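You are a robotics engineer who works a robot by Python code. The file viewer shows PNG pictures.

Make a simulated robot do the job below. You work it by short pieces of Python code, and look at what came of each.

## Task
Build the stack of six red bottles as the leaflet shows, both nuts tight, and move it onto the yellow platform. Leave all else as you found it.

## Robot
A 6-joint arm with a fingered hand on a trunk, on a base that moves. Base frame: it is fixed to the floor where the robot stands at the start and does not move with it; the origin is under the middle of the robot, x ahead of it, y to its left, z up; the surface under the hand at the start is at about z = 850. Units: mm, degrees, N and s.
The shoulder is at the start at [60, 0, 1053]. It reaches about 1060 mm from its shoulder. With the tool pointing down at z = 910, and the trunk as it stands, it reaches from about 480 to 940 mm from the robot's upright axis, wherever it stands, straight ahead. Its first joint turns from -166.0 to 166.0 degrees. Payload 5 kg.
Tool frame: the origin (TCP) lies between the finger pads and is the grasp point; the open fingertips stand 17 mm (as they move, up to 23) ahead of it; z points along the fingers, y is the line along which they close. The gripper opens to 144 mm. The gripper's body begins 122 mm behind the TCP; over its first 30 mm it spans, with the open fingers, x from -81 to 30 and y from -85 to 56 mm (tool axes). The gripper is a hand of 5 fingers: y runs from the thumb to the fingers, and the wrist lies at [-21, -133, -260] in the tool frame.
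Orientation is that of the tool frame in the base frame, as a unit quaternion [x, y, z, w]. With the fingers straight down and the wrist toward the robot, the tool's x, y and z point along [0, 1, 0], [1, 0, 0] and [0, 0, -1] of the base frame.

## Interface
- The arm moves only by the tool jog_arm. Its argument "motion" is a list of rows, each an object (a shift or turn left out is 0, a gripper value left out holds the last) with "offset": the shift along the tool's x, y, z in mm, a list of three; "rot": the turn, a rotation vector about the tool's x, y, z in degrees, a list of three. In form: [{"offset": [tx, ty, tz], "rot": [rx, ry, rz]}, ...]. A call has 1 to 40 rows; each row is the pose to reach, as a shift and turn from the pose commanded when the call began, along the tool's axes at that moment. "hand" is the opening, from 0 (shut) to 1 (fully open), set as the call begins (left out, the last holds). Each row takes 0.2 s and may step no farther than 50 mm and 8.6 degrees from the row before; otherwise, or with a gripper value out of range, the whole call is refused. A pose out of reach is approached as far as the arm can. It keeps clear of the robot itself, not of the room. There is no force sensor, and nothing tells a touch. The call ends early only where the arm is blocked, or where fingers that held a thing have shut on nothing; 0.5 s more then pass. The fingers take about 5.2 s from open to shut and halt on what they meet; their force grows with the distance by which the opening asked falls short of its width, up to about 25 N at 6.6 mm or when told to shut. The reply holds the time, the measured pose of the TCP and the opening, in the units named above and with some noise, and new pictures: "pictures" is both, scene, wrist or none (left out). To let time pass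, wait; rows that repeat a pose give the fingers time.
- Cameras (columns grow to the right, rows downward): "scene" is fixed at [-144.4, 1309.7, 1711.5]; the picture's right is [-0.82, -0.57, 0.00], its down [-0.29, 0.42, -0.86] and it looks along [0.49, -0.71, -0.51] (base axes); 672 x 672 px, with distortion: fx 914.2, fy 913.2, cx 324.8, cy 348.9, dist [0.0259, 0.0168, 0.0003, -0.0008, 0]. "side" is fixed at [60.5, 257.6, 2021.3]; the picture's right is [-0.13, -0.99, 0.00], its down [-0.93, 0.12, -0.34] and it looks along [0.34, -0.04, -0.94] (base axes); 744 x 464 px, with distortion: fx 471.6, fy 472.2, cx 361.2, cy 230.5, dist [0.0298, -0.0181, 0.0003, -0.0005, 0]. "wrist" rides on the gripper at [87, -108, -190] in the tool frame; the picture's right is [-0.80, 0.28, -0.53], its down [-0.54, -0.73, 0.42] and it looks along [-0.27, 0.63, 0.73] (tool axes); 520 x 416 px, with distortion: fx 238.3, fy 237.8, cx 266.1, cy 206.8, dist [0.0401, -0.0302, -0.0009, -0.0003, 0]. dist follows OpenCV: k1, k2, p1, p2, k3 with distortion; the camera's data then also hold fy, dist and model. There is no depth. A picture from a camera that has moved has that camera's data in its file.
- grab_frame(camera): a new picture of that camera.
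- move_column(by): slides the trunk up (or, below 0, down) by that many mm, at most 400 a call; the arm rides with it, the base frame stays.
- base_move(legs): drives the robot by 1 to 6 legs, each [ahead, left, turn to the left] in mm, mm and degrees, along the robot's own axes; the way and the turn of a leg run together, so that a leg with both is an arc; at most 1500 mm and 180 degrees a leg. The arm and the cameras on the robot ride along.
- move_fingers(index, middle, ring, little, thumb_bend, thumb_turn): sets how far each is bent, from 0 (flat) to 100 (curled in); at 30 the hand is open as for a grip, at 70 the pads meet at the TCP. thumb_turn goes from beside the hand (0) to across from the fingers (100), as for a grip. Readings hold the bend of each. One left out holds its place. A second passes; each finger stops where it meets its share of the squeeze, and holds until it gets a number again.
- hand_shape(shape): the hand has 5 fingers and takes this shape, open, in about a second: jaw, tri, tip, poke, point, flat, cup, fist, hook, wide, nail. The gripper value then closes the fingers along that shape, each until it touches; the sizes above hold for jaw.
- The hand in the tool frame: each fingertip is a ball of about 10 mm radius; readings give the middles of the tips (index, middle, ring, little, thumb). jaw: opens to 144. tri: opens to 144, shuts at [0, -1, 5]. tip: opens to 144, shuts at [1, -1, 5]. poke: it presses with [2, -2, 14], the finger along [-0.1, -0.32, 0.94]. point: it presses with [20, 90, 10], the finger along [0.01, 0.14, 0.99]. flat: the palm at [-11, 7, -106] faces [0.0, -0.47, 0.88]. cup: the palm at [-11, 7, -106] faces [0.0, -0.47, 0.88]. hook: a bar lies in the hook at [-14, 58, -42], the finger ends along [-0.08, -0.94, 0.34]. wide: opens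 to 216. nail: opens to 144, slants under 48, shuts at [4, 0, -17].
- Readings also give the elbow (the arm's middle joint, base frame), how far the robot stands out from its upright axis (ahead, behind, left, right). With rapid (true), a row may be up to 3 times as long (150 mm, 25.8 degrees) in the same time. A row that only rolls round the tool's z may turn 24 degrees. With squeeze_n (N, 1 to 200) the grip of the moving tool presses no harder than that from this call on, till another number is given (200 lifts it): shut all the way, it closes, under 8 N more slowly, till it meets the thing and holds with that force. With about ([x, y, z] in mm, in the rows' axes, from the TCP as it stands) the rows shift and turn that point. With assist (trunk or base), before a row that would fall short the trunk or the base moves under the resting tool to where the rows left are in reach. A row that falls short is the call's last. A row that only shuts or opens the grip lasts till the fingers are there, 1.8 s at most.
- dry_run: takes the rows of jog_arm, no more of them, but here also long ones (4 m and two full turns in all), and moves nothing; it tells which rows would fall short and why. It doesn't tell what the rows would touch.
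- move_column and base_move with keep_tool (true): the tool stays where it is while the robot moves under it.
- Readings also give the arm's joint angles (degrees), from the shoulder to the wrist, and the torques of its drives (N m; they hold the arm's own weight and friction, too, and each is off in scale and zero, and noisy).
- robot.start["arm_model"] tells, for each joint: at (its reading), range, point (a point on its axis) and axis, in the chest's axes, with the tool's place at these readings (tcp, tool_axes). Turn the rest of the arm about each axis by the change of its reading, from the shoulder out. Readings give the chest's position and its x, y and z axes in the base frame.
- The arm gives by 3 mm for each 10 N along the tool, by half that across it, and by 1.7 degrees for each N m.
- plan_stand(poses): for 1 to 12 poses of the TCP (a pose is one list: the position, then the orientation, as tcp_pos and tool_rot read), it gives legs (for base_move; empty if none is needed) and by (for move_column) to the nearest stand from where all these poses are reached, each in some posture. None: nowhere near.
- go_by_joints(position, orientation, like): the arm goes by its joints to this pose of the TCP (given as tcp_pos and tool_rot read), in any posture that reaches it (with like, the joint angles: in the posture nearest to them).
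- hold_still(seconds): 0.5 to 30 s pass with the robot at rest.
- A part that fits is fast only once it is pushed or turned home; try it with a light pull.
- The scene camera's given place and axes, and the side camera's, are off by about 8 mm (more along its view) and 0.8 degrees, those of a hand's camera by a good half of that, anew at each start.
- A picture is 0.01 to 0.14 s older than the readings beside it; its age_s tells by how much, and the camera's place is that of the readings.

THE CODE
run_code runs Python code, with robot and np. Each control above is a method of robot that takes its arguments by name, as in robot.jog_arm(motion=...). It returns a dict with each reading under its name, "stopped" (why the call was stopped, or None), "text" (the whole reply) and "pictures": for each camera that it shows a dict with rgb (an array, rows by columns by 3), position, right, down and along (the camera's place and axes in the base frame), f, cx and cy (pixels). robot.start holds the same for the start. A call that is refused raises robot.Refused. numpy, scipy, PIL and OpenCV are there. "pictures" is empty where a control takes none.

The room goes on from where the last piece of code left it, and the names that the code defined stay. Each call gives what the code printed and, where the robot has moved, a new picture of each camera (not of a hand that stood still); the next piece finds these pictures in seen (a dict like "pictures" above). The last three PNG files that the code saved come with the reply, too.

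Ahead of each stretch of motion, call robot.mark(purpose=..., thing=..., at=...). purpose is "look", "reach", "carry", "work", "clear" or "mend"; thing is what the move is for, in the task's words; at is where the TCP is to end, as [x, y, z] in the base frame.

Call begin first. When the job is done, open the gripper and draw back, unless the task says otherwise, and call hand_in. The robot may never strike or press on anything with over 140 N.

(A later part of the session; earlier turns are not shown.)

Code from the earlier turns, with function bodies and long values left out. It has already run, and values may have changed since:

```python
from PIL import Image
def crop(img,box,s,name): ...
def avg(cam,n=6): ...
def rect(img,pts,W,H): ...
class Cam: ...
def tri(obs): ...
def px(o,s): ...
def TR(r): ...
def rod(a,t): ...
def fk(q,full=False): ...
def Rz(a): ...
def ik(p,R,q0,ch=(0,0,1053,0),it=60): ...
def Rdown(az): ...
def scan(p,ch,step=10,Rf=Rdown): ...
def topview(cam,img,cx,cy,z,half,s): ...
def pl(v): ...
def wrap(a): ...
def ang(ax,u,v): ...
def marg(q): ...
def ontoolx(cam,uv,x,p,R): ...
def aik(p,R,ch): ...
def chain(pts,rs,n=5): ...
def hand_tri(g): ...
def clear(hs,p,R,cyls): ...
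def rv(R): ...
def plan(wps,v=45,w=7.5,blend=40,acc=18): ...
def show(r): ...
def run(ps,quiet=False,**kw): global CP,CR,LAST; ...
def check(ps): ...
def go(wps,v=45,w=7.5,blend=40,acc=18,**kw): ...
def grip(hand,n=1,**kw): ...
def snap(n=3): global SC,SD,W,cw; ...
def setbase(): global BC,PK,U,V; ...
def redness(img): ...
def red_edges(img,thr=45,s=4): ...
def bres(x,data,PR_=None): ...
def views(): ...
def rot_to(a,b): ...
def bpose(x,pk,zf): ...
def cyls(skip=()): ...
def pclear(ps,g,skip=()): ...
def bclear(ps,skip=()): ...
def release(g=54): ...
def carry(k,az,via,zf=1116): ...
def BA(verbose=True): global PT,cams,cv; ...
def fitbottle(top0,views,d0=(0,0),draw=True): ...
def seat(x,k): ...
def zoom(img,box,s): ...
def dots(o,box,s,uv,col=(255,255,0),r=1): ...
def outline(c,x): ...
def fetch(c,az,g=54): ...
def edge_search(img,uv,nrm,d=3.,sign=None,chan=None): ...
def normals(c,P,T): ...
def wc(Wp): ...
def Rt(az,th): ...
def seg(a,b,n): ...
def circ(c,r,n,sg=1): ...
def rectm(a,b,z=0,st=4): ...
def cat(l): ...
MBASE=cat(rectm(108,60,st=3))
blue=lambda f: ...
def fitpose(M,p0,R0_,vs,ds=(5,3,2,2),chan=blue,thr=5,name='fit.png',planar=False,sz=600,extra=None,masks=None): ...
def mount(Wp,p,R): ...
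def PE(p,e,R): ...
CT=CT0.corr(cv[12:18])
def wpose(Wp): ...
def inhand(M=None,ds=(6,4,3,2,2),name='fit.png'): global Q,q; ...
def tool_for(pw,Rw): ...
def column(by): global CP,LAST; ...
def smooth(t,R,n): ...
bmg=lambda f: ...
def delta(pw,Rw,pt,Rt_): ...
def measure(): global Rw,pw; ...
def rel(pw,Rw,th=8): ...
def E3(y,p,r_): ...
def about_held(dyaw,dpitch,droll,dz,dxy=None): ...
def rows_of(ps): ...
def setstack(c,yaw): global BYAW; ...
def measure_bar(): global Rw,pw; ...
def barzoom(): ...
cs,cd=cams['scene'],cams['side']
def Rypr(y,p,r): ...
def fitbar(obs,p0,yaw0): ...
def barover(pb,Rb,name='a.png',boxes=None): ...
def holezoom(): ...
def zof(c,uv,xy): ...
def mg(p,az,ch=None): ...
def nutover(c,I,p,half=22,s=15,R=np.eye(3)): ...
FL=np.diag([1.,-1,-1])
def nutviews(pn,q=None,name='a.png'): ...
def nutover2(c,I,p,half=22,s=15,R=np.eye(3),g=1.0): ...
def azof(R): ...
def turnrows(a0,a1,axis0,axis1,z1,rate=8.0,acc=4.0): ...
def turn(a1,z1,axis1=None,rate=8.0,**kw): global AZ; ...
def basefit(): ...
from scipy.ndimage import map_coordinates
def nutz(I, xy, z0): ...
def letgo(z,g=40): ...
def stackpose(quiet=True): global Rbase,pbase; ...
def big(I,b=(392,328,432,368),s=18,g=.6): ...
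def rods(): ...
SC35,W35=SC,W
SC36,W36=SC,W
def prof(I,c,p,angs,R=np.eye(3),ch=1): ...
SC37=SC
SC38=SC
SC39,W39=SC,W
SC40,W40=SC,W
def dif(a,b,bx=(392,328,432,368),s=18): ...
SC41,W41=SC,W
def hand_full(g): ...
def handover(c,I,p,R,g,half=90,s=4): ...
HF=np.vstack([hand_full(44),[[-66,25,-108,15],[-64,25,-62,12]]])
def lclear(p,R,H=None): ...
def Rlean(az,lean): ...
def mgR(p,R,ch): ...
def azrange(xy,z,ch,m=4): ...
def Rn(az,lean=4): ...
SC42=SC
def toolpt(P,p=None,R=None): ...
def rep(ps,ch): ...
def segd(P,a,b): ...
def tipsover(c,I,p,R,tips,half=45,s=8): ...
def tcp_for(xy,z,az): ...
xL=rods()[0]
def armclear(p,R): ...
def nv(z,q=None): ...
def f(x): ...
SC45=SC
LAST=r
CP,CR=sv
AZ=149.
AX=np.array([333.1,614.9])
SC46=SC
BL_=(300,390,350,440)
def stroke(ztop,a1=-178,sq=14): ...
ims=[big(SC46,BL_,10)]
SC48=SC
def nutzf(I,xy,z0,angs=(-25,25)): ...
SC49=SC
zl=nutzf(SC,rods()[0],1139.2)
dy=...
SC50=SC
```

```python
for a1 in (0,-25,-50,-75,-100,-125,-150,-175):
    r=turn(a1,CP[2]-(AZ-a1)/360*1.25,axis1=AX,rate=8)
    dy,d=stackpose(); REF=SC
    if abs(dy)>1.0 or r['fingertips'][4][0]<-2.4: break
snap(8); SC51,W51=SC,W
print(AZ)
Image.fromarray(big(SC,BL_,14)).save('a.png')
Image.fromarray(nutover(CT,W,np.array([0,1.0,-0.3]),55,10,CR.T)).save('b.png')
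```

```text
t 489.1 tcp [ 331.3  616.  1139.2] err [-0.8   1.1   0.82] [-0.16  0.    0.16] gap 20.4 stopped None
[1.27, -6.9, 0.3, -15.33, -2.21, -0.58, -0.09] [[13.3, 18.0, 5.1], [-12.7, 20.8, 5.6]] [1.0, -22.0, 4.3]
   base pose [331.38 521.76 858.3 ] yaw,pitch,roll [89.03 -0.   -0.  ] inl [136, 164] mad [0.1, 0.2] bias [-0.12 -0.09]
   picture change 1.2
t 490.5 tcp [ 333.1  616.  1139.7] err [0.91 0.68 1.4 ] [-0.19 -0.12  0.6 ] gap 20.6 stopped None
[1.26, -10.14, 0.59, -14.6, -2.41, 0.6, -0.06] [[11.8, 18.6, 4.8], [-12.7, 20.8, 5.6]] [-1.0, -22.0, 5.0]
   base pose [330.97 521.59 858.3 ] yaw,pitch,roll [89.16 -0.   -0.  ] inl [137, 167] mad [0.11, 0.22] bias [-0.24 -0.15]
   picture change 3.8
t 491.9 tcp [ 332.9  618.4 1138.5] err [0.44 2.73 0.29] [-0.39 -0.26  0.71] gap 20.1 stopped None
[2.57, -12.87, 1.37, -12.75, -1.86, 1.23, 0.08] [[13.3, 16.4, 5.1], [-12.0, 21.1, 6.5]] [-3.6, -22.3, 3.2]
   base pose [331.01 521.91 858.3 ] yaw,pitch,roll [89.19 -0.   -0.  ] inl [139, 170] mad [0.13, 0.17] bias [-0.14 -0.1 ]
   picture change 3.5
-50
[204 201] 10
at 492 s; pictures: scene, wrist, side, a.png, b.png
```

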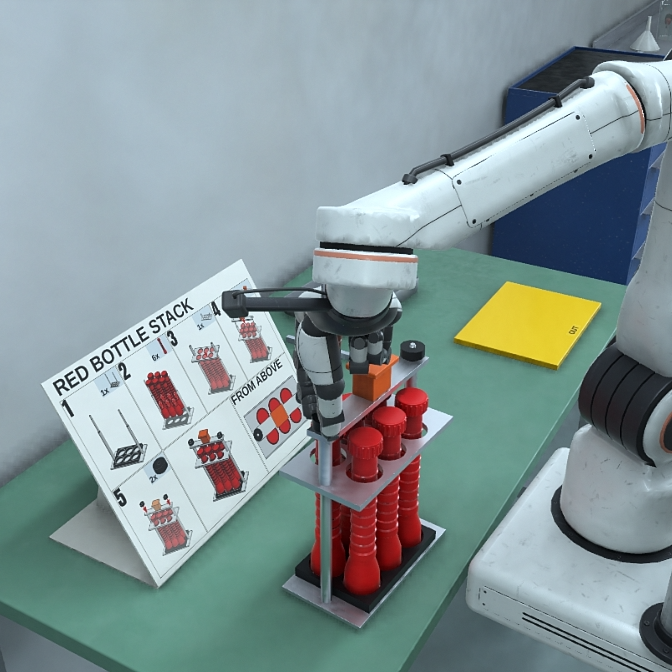

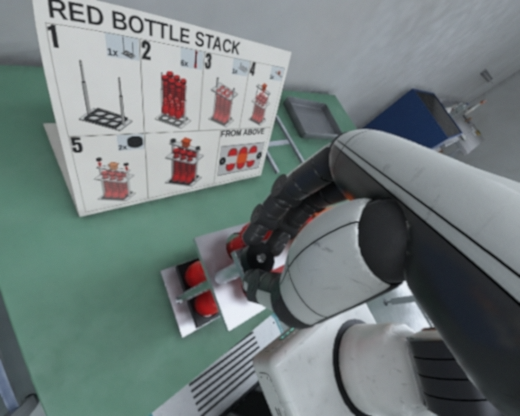

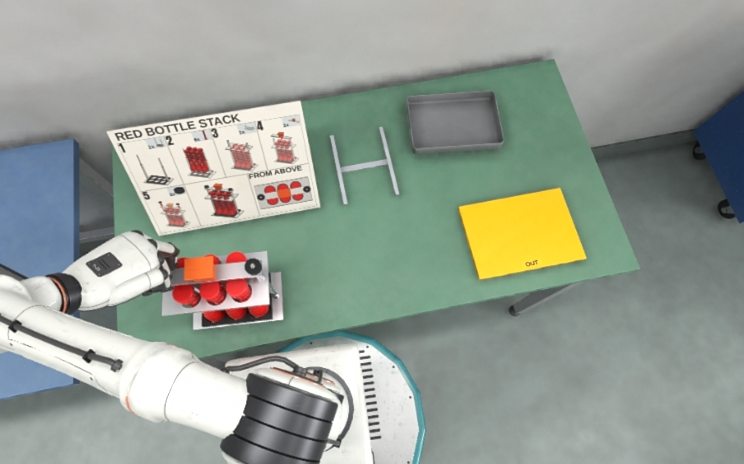

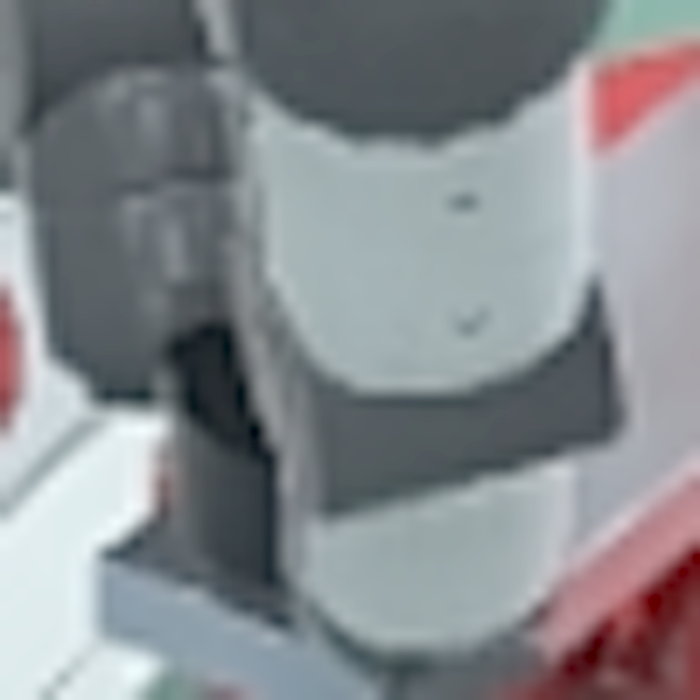

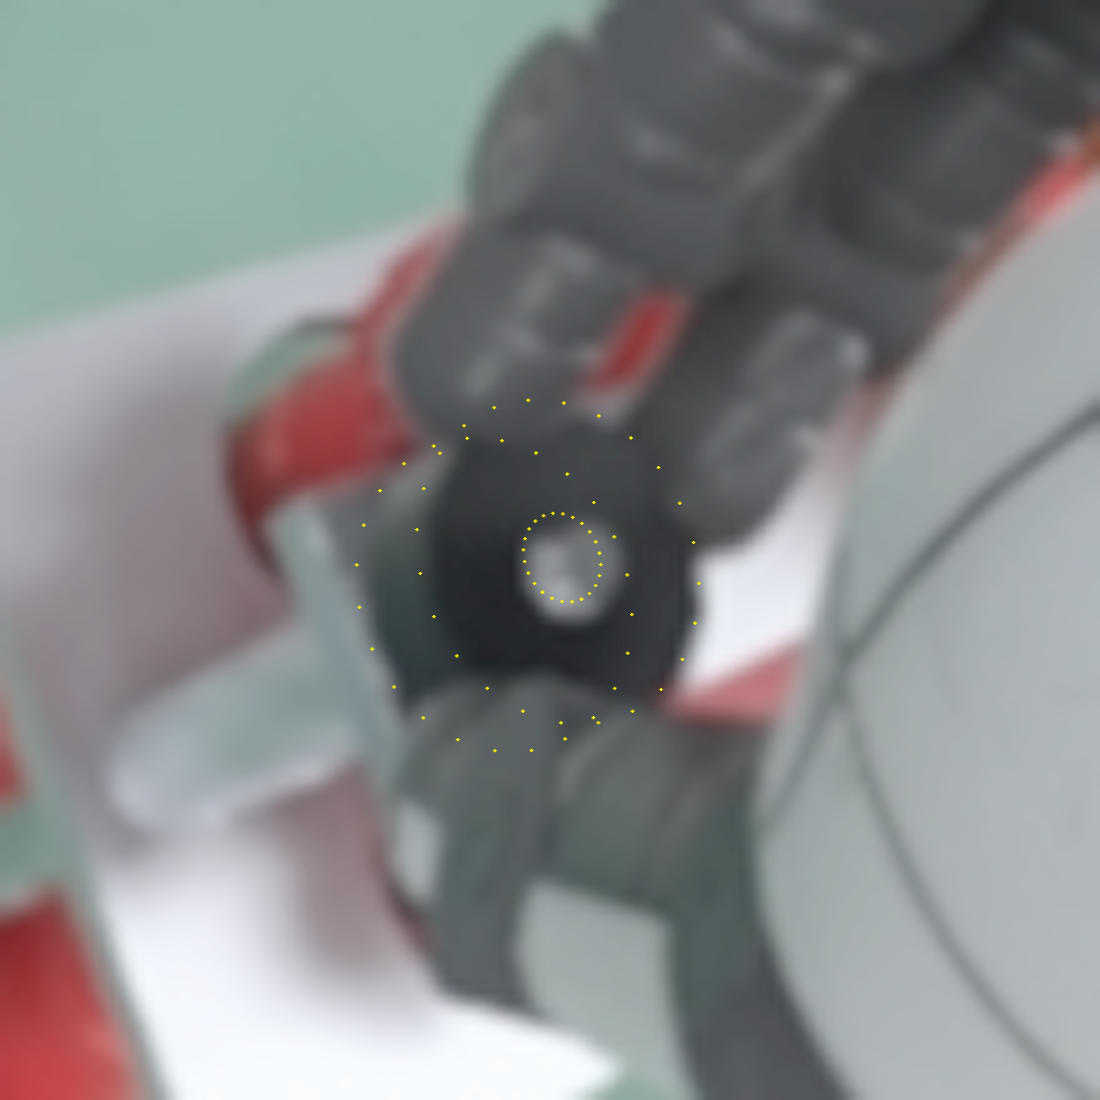

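```python
ims=[];ws=[W51];ss=[SC51]
for a1,ax in ((-62,AX+[0,.7]),(-73,AX+[0.2,1.2])):
    r=turn(a1,CP[2]-.3,axis1=ax,rate=5)
    dy,d=stackpose(); REF=SC; snap(8); ws.append(W); ss.append(SC)
    if abs(dy)>1.0: break
Image.fromarray(np.hstack([nutover(CT,w_,np.array([0,1.0,-0.3]),36,7,FL) for w_ in ws])).save('b.png')
Image.fromarray(np.hstack([big(s_,BL_,10) for s_ in ss])).save('a.png')
```

```text
t 493.2 tcp [ 333.5  618.  1139.6] err [0.87 1.52 1.69] [-0.31 -0.19  0.85] gap 19.9 stopped None
[1.74, -13.87, 0.77, -11.78, -1.36, 1.33, 0.15] [[13.3, 16.4, 5.1], [-12.0, 21.1, 6.5]] [-2.6, -22.0, 2.2]
   base pose [331.52 521.7  858.3 ] yaw,pitch,roll [88.89 -0.   -0.  ] inl [138, 160] mad [0.11, 0.17] bias [-0.14 -0.09]
   picture change 4.3
t 494.3 tcp [ 334.3  617.4 1139.1] err [1.29 0.34 1.49] [-0.32 -0.16  1.3 ] gap 20.0 stopped None
[0.54, -14.66, 0.72, -11.95, -0.21, 1.51, 0.17] [[13.3, 16.4, 5.1], [-11.5, 21.2, 5.9]] [-1.2, -22.2, 4.0]
   base pose [331.42 521.7  858.3 ] yaw,pitch,roll [88.9 -0.  -0. ] inl [140, 163] mad [0.13, 0.18] bias [-0.2  -0.13]
   picture change 1.6
[223 220] 7
[223 220] 7
[223 220] 7
at 494 s; pictures: scene, wrist, side, b.png, a.png
```

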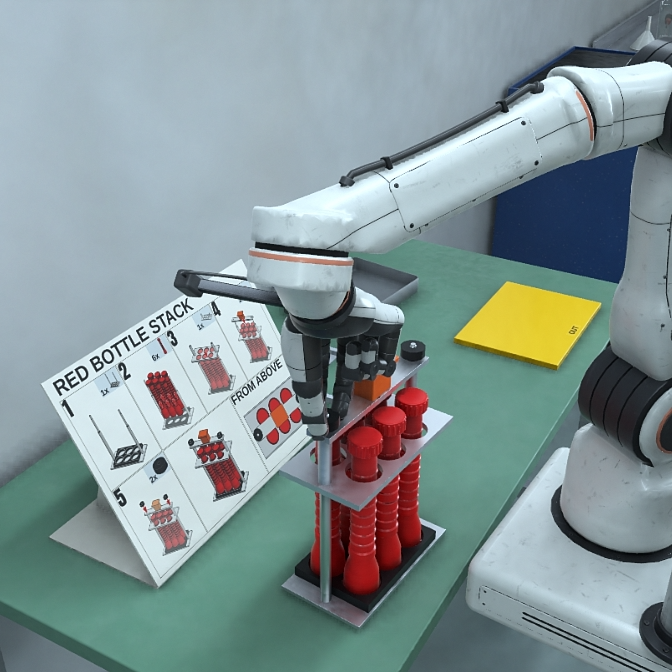

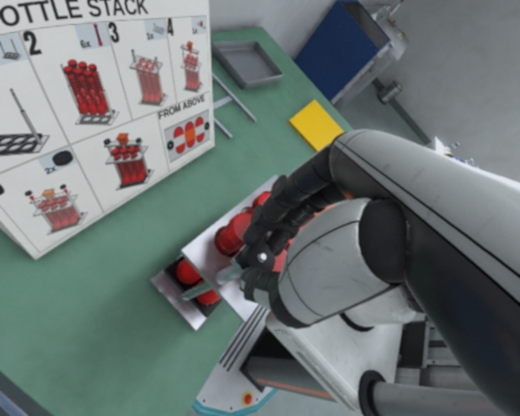

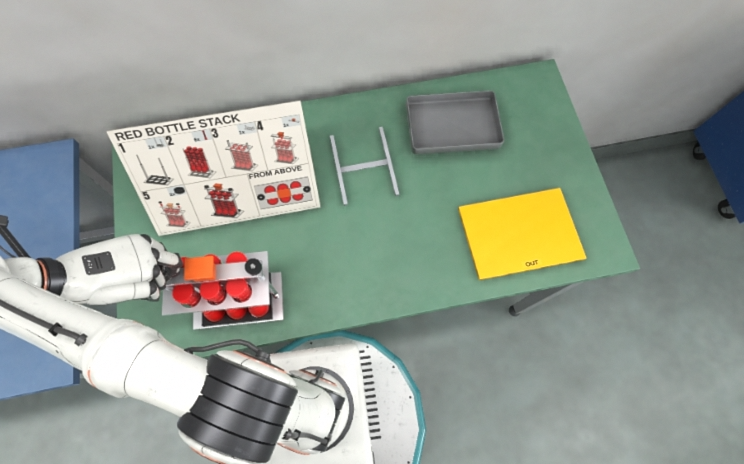

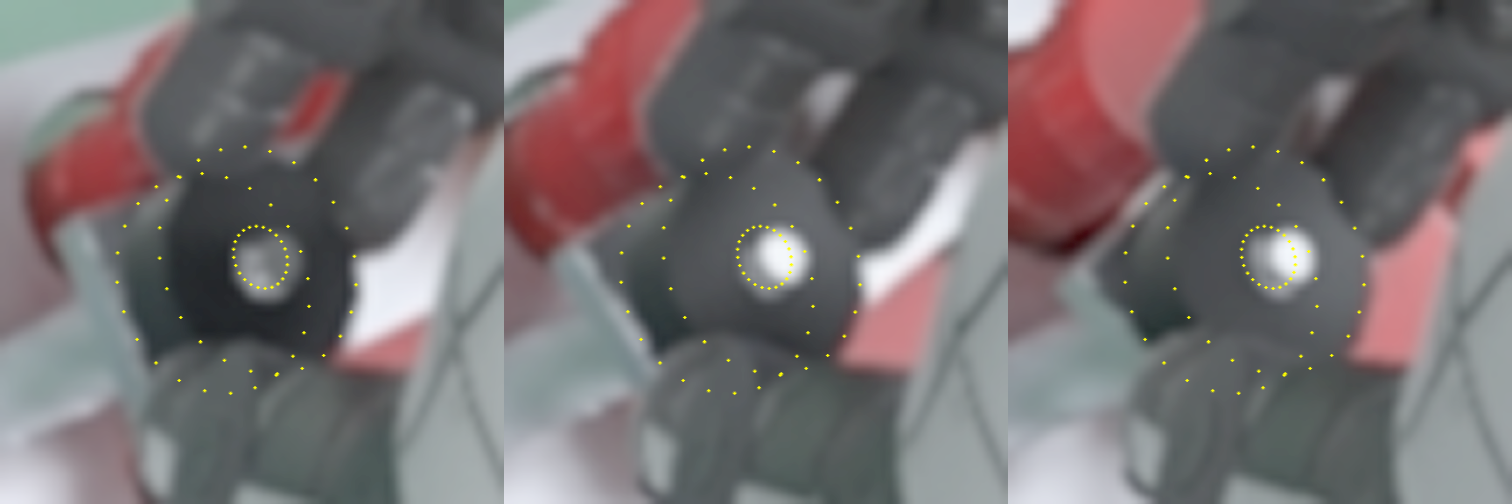

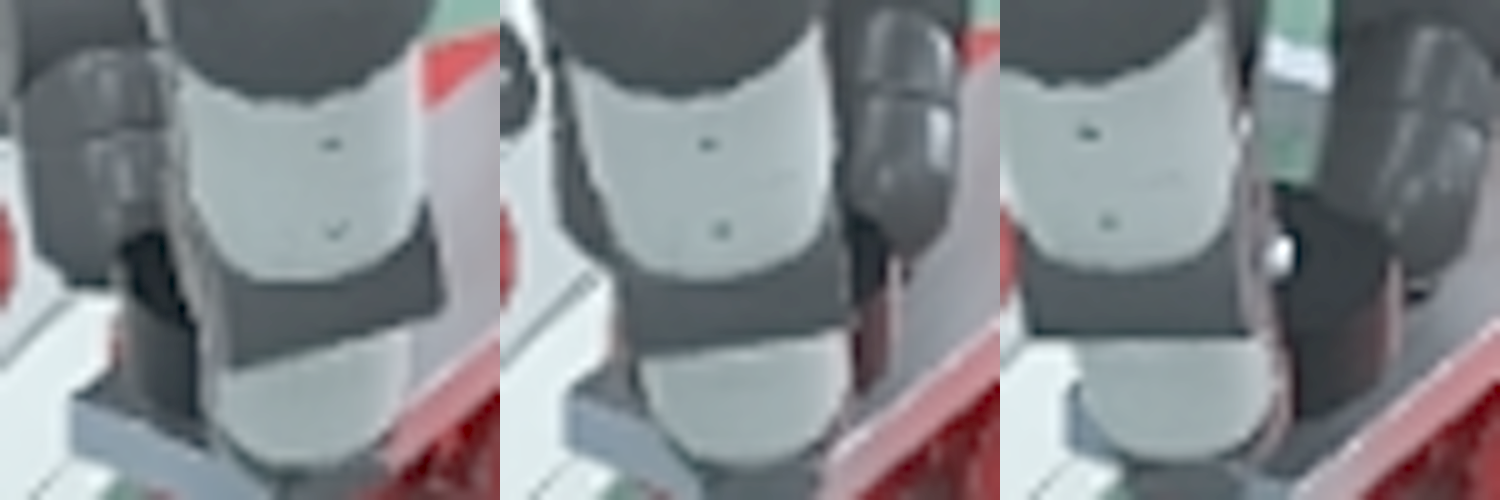

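```python
ws=[W];ss=[SC]
for a1,ax in ((-86,AX+[0.5,1.0]),(-100,AX+[0.7,0.8])):
    r=turn(a1,CP[2]+.2,axis1=ax,rate=5)
    dy,d=stackpose(); REF=SC; snap(8); ws.append(W); ss.append(SC)
    if abs(dy)>1.0: break
Image.fromarray(np.hstack([nutover(CT,w_,np.array([0,1.0,-0.3]),36,7,FL) for w_ in ws])).save('b.png')
Image.fromarray(np.vstack([np.hstack([big(s_,BL_,10,.45) for s_ in ss]),np.hstack([dif(ss[max(0,i-1)],ss[i],BL_,10) for i in range(len(ss))])])).save('a.png')
```

```text
t 495.3 tcp [ 334.4  617.4 1139.4] err [0.87 0.5  1.59] [-0.46  0.1   1.62] gap 19.4 stopped None
[0.77, -16.62, 0.49, -12.27, -0.15, 1.79, 0.35] [[13.1, 16.4, 4.8], [-11.5, 21.2, 5.9]] [-1.6, -21.2, 3.7]
   base pose [331.36 521.58 858.3 ] yaw,pitch,roll [88.88 -0.   -0.  ] inl [136, 150] mad [0.13, 0.19] bias [-0.18 -0.15]
   picture change 2.1
t 496.8 tcp [ 334.7  616.3 1138.3] err [ 0.73 -0.38  0.29] [-0.58 -0.06  0.36] gap 14.3 stopped None
[-1.22, -18.1, 1.13, -13.12, 0.58, 1.42, -0.34] [[10.3, 11.5, 4.2], [-12.3, 11.0, 2.6]] [14.3, -3.3, -2.7]
   base pose [327.62 527.54 858.3 ] yaw,pitch,roll [84.53 -0.   -0.  ] inl [20, 27] mad [0.88, 0.74] bias [-0.08 -0.09]
   picture change 29.9
[223 220] 7
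[223 220] 7
[223 220] 7
at 499 s; pictures: scene, wrist, side, b.png, a.png
```

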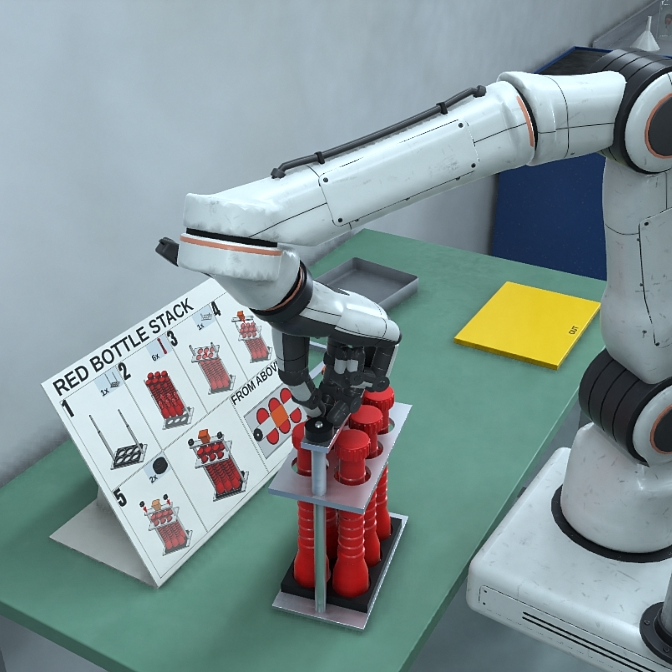

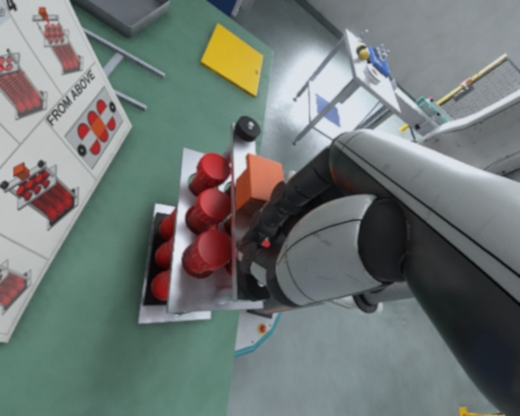

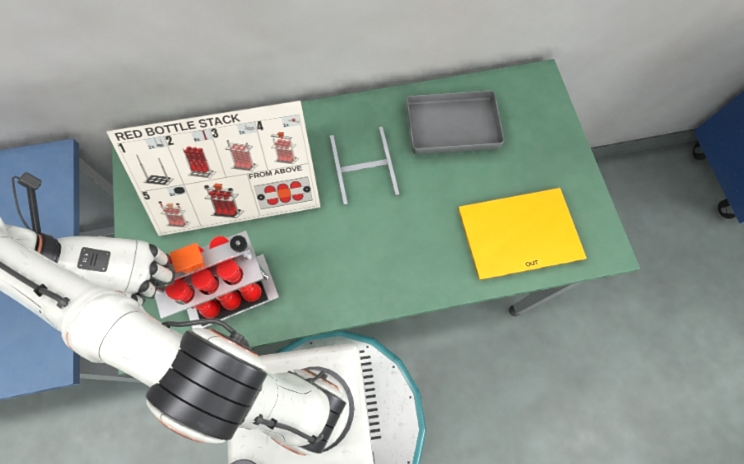

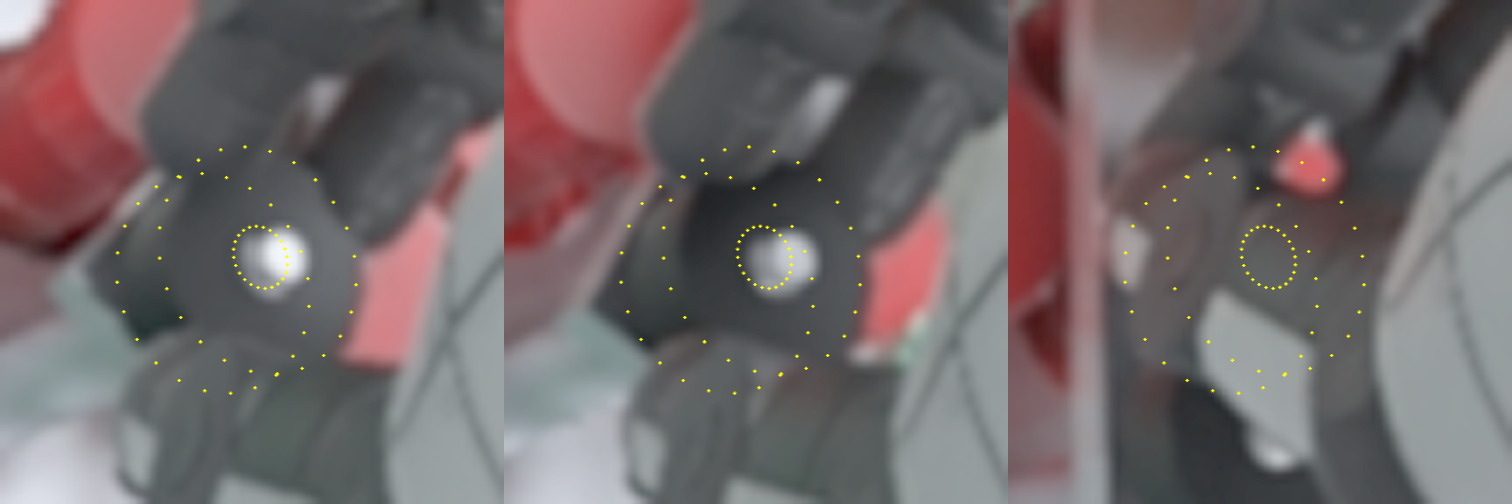

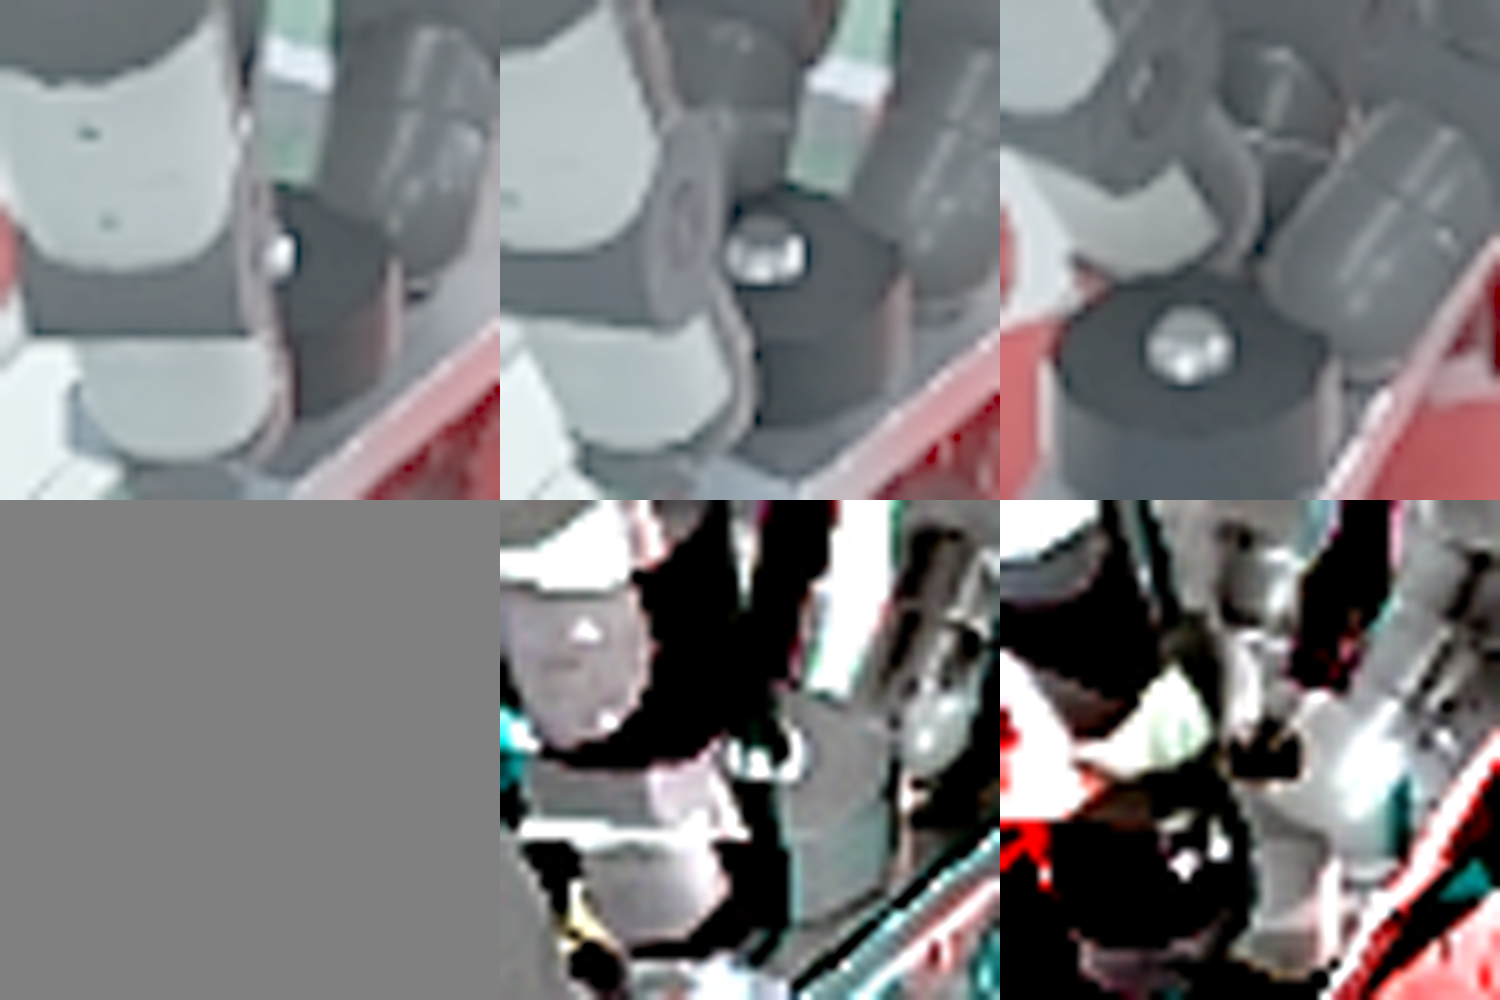

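```python
print(LAST['text'])
c1=cs.atz(np.array([272.,604]),858.3); c2=cs.atz(np.array([363.,629]),858.3); c3=cs.atz(np.array([407.5,517]),858.3); print(c1,c2,c3)
yaw=np.degrees(np.arctan2(*(c2-c3)[[1,0]])); print(yaw)
pbase,Rbase=fitpose(MBASE,(c1+c3)/2,Rz(yaw),views()[:2],name='c.png',planar=True)
fitpose(MBASE,pbase,Rbase,views()[:2],name=None,planar=False)
print(rods())
xL,xR=rods()
Image.fromarray(np.hstack([nutover2(cs,SC,np.r_[xL,1138.3],40,9,g=.6),nutover2(cd,SD,np.r_[xR,1138.3],24,15)])).save('a.png')
Image.fromarray((255*(zoom(W['rgb'],(130,100,350,340),5)/255.)**.6).astype(np.uint8)).save('b.png')
print(toolpt(np.r_[xL,1138.3]))
```

```text
time_s: 496.8
tcp_pos: [334.7, 616.3, 1138.3]
tool_rot: [0.996, -0.084, 0.001, 0.005]
finger_gap: 14.3
shape: tri
bend: [70.0, 70.0, 100.0, 100.0, 67.0, 98.0]
fingertips: [[10.3, 11.5, 4.2], [-12.3, 11.0, 2.6], [-35.2, -5.5, -92.9], [-53.0, -7.4, -100.6], [14.3, -3.3, -2.7]]
joint angles: [-55.2, 6.4, 0.0, 98.3, -70.5, 140.7, 100.1]
joint torques: [-1.22, -18.1, 1.13, -13.12, 0.58, 1.42, -0.34]
elbow: [103.3, 417.5, 1465.6]
joints allow a turn about the tool's z of: [80.0, -250.0]
trunk travel left (down, up): [-527.0, 63.0]
robot x, y, heading: [-1.2, 351.3, 0.2]
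stands out: [463.0, 319.0, 454.0, 319.0]
chest position: [0.5, 352.0, 1117.9]
chest axes: [[1.0, 0.0064, -0.0007], [-0.0064, 1.0, -0.001], [0.0007, 0.001, 1.0]]
[384.  659.7 858.3] [268.3 629.8 858.3] [326.1 422.5 858.3]
105.57847747026354
pose [354.6  542.07 858.3 ] yaw,pitch,roll [105.63  -0.    -0.  ] inl [129, 126] mad [0.17, 0.14] bias [ 0.07 -0.05]
pose [354.35 542.21 859.64] yaw,pitch,roll [105.58   0.41  -0.3 ] inl [135, 124] mad [0.13, 0.1] bias [ 0.13 -0.01]
(array([329. , 632.3]), array([379.6, 451.2]))
[278 383] 9
[215 218] 15
[ -7.6 -14.5  -0.3]
at 499 s; pictures: c.png, a.png, b.png
```

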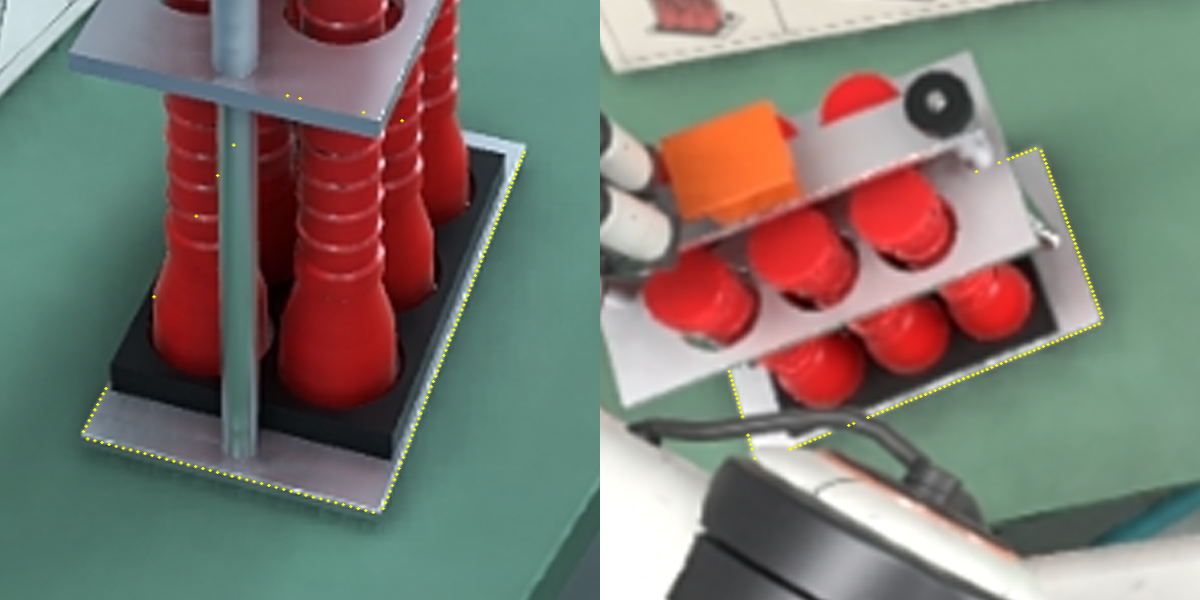

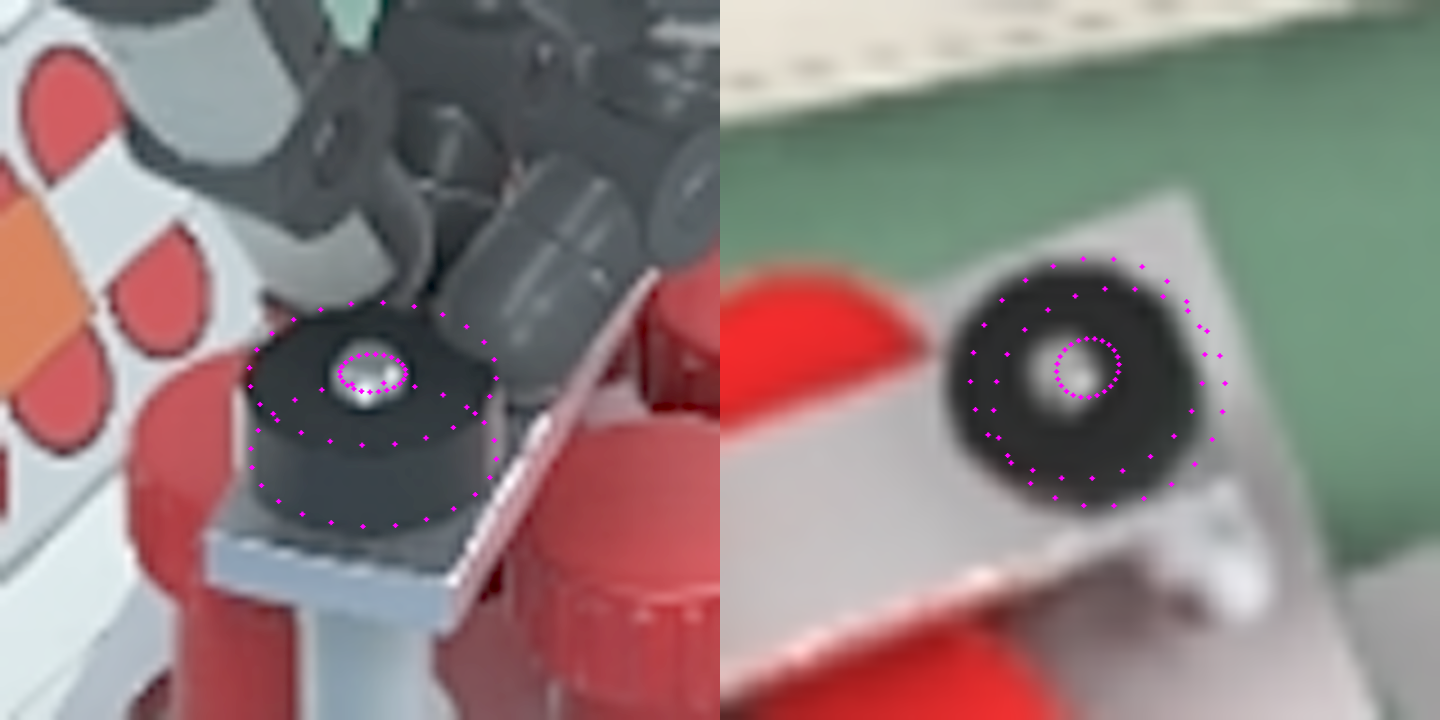

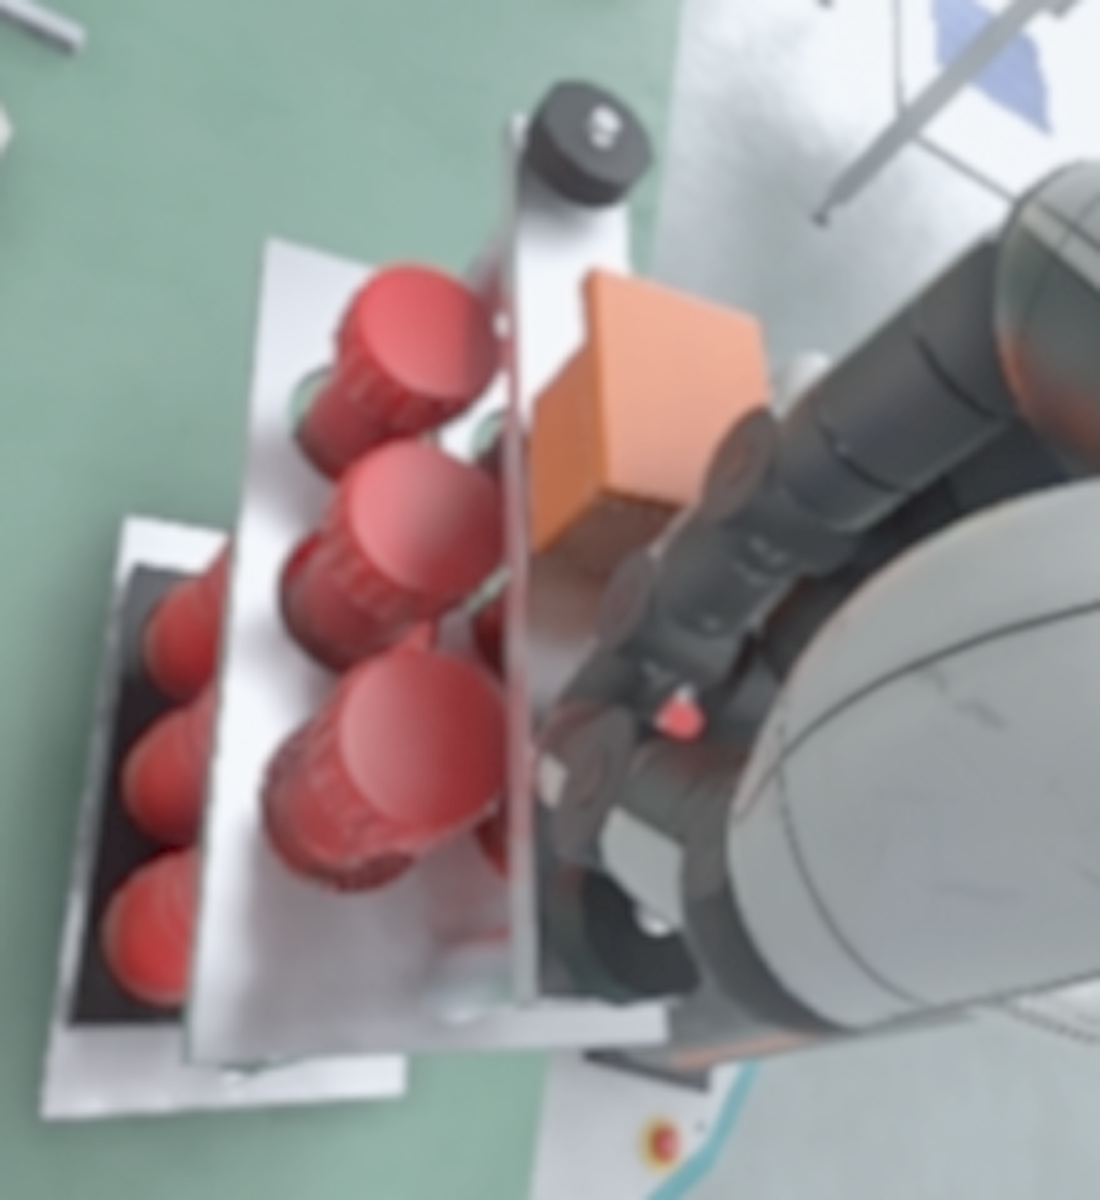

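```python
SC52,SC53,SC54=ss
def unwrap(I,xy,z):
    d=cs.c[:2]-xy; a0=np.arctan2(d[1],d[0]); A=a0+np.radians(np.arange(-80,80.1,.125)); zs=np.arange(z-1.5,z-10.5,-.125)
    P=np.array([[xy[0]+15*np.cos(a),xy[1]+15*np.sin(a),zz] for zz in zs for a in A]); uv=cs.proj(P)
    im=np.stack([map_coordinates(I['rgb'][:,:,k].astype(float),[uv[:,1],uv[:,0]],order=3).reshape(len(zs),len(A)) for k in range(3)],2)
    im=np.clip(255*(np.clip(im,0,255)/110.)**.6,0,255).astype(np.uint8); im[-3:]=255; im[-9:,::80]=(255,255,0); return im
def tipxy(I,xy0):
    # lateral place of the rod tip
    return xy0
o=[unwrap(I,np.array(xy),1138.3) for I,xy in ((SC35,(329.6,427.5)),(SC36,(329.6,427.5)),(SC37,(329.6,427.5)),(SC38,(329.6,427.5)),(SC39,(329.6,427.5)),(SC40,(329.6,427.5)),(SC41,(329.5,427.2)),(SC42,(329.5,427.2)),(SC48,(329.5,427.2)),(SC50,(329.5,427.2)),(SC52,(333,615.3)),(SC53,(332.8,615.1)))]
Image.fromarray(np.vstack(o)).save('a.png')
```

```text
at 499 s; pictures: a.png
```

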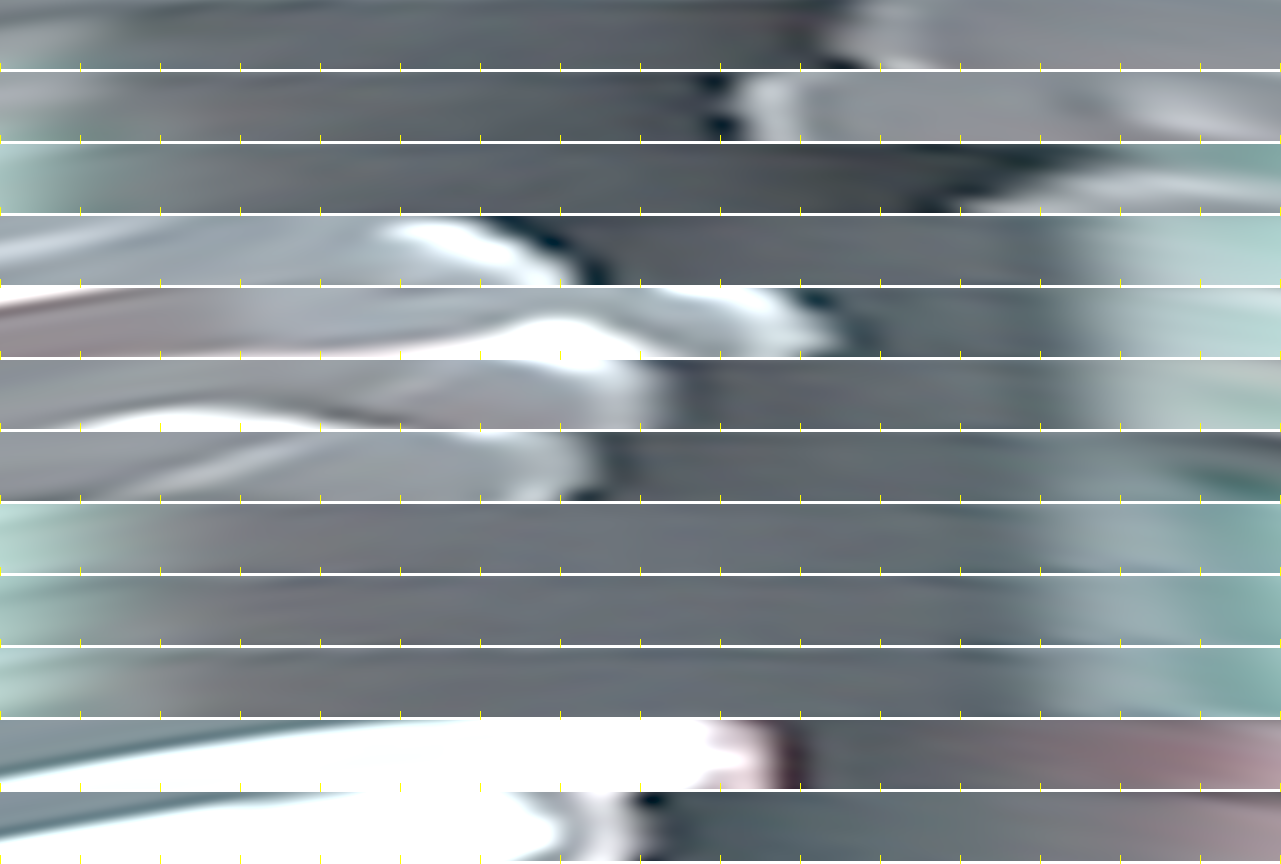

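```python
robot.mark(purpose='clear',thing='second nut',at=[335,614,1195])
p0=CP.copy()
run([(p0+d,CR) for d in ([0.1,-0.6,0.2],[0.3,-1.5,0.6],[0.5,-2.4,1.5],[0.6,-3.0,3.5],[0.6,-3.2,7],[0.6,-3.2,12],[0.6,-3,20],[0.6,-3,32],[0.6,-3,46],[0.6,-3,56],[0.6,-3,60])])
print(LAST['fingertips'])
dy,d=stackpose(); REF=SC; snap(8); SC55=SC
xL,xR=rods(); print(xL,xR,'nut L',nutzf(SC,xL,1138.3),nutz(SC,xL,1138.3))
Image.fromarray(np.hstack([nutover2(cs,SC,np.r_[xL,1138.3],30,12,g=.6),nutover2(cd,SD,np.r_[xR,1138.3],24,15)])).save('a.png')
```

```text
t 502.1 tcp [ 333.6  616.2 1197.2] err [-0.97  2.52 -0.81] [-0.23  0.02  0.24] gap 2.0 stopped None
[[11.5, 6.6, 5.6], [-12.0, 4.9, 3.9], [-35.4, -7.5, -89.2], [-51.2, -10.3, -96.6], [0.9, -7.9, 2.5]]
   base pose [354.26 541.9  858.3 ] yaw,pitch,roll [105.37  -0.    -0.  ] inl [138, 129] mad [0.15, 0.16] bias [ 0.09 -0.04]
   picture change 9.1
[329.  632.2] [378.9 451. ] nut L 1138.45 1137.14
[288 393] 12
[215 218] 15
at 502 s; pictures: scene, wrist, side, a.png
```

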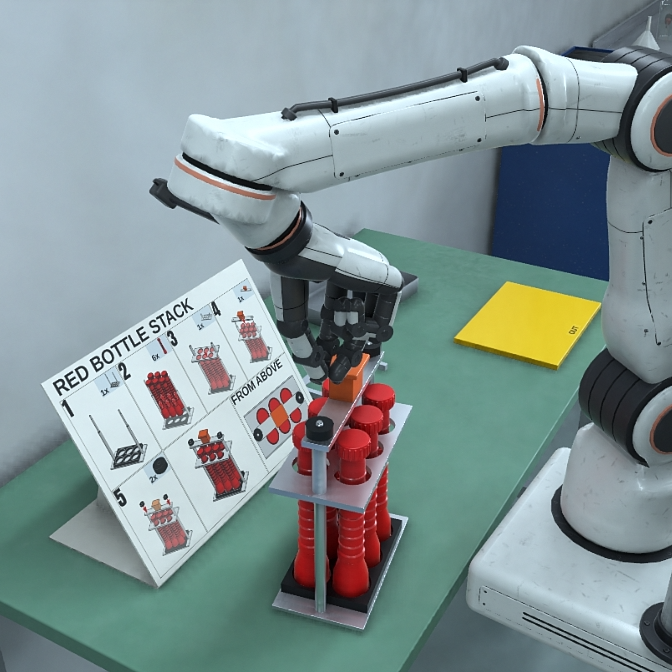

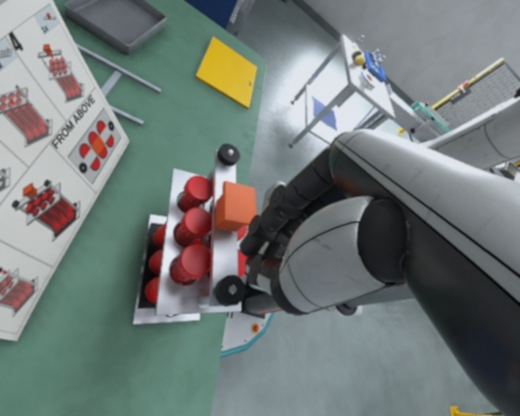

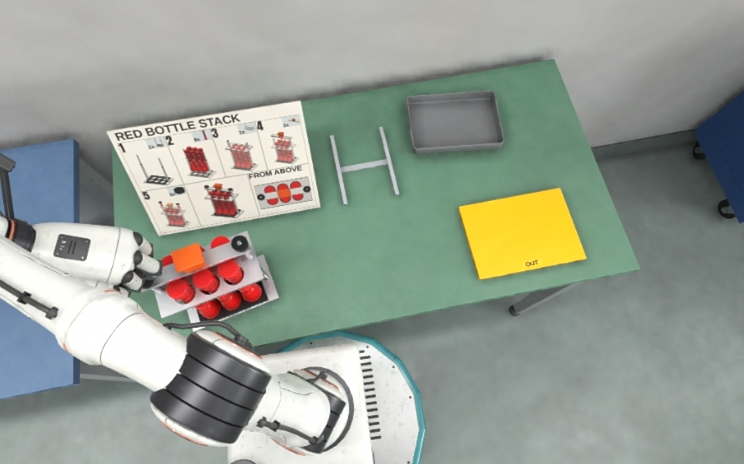

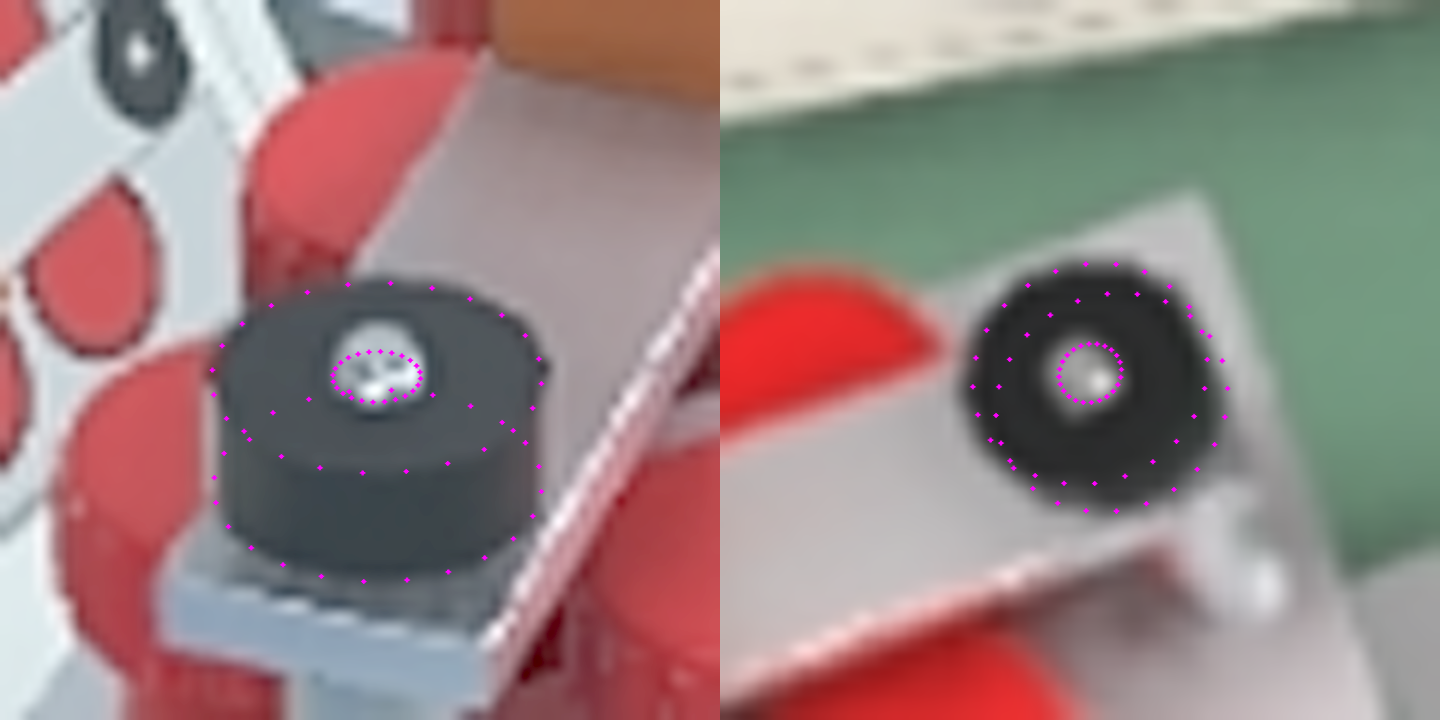

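```python
AX=xR+[-0.3,-0.2]; QN=np.array([0,0.7,0])
AZ=-50.
p_,R_=tcp_for(AX,1138.5,AZ)
wps=[([345,570,1208],None,30),([p_[0],p_[1],1200],R_,30),(p_,R_)]
ps=plan(wps,acc=10)
sv=CP,CR; CP,CR=p_,R_; st=turnrows(AZ,-120,AX,AX,1138,rate=14); CP,CR=sv
tx=robot.dry_run(motion=rows_of(ps+st))['text']; print(len(ps),check(ps+st),tx[:200])
print([int(clear(HF,p,R,[(354,542,1164,33)])) for p,R in ps+st])
assert tx.startswith('every row')
robot.mark(purpose='reach',thing='first nut',at=p_.round(1).tolist())
run(ps,hand=44/144)
dy,d=stackpose(); REF=SC; snap(8); SC56,SD56,W56=SC,SD,W
Image.fromarray(nutover(CT,W,np.array([0,0.7,0.2]),45,10,CR.T)).save('b.png')
```

```text
13 5.838605879980008 every row is in reach
fingertips at the last pose, as now bent (base frame): [[387.0, 441.0, 1134.0], [366.0, 454.0, 1135.0], [353.0, 476.0, 1228.0], [339.0, 487.0, 1235.0], [384.0, 458.0, 1137.0]]
[18, 20, 22, 25, 26, 26, 24, 23, 24, 23, 18, 14, 14, 13, 11, 8, 7, 10, 16, 21, 24, 25]
t 505.1 tcp [ 377.5  450.9 1139.4] err [-0.63 -0.4   0.9 ] [-0.25  0.03  0.5 ] gap 45.6 stopped None
   base pose [354.27 541.83 858.3 ] yaw,pitch,roll [105.4  -0.   -0. ] inl [141, 99] mad [0.14, 0.17] bias [ 0.1  -0.03]
   picture change 2.3
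[214 211] 10
at 505 s; pictures: scene, wrist, side, b.png
```

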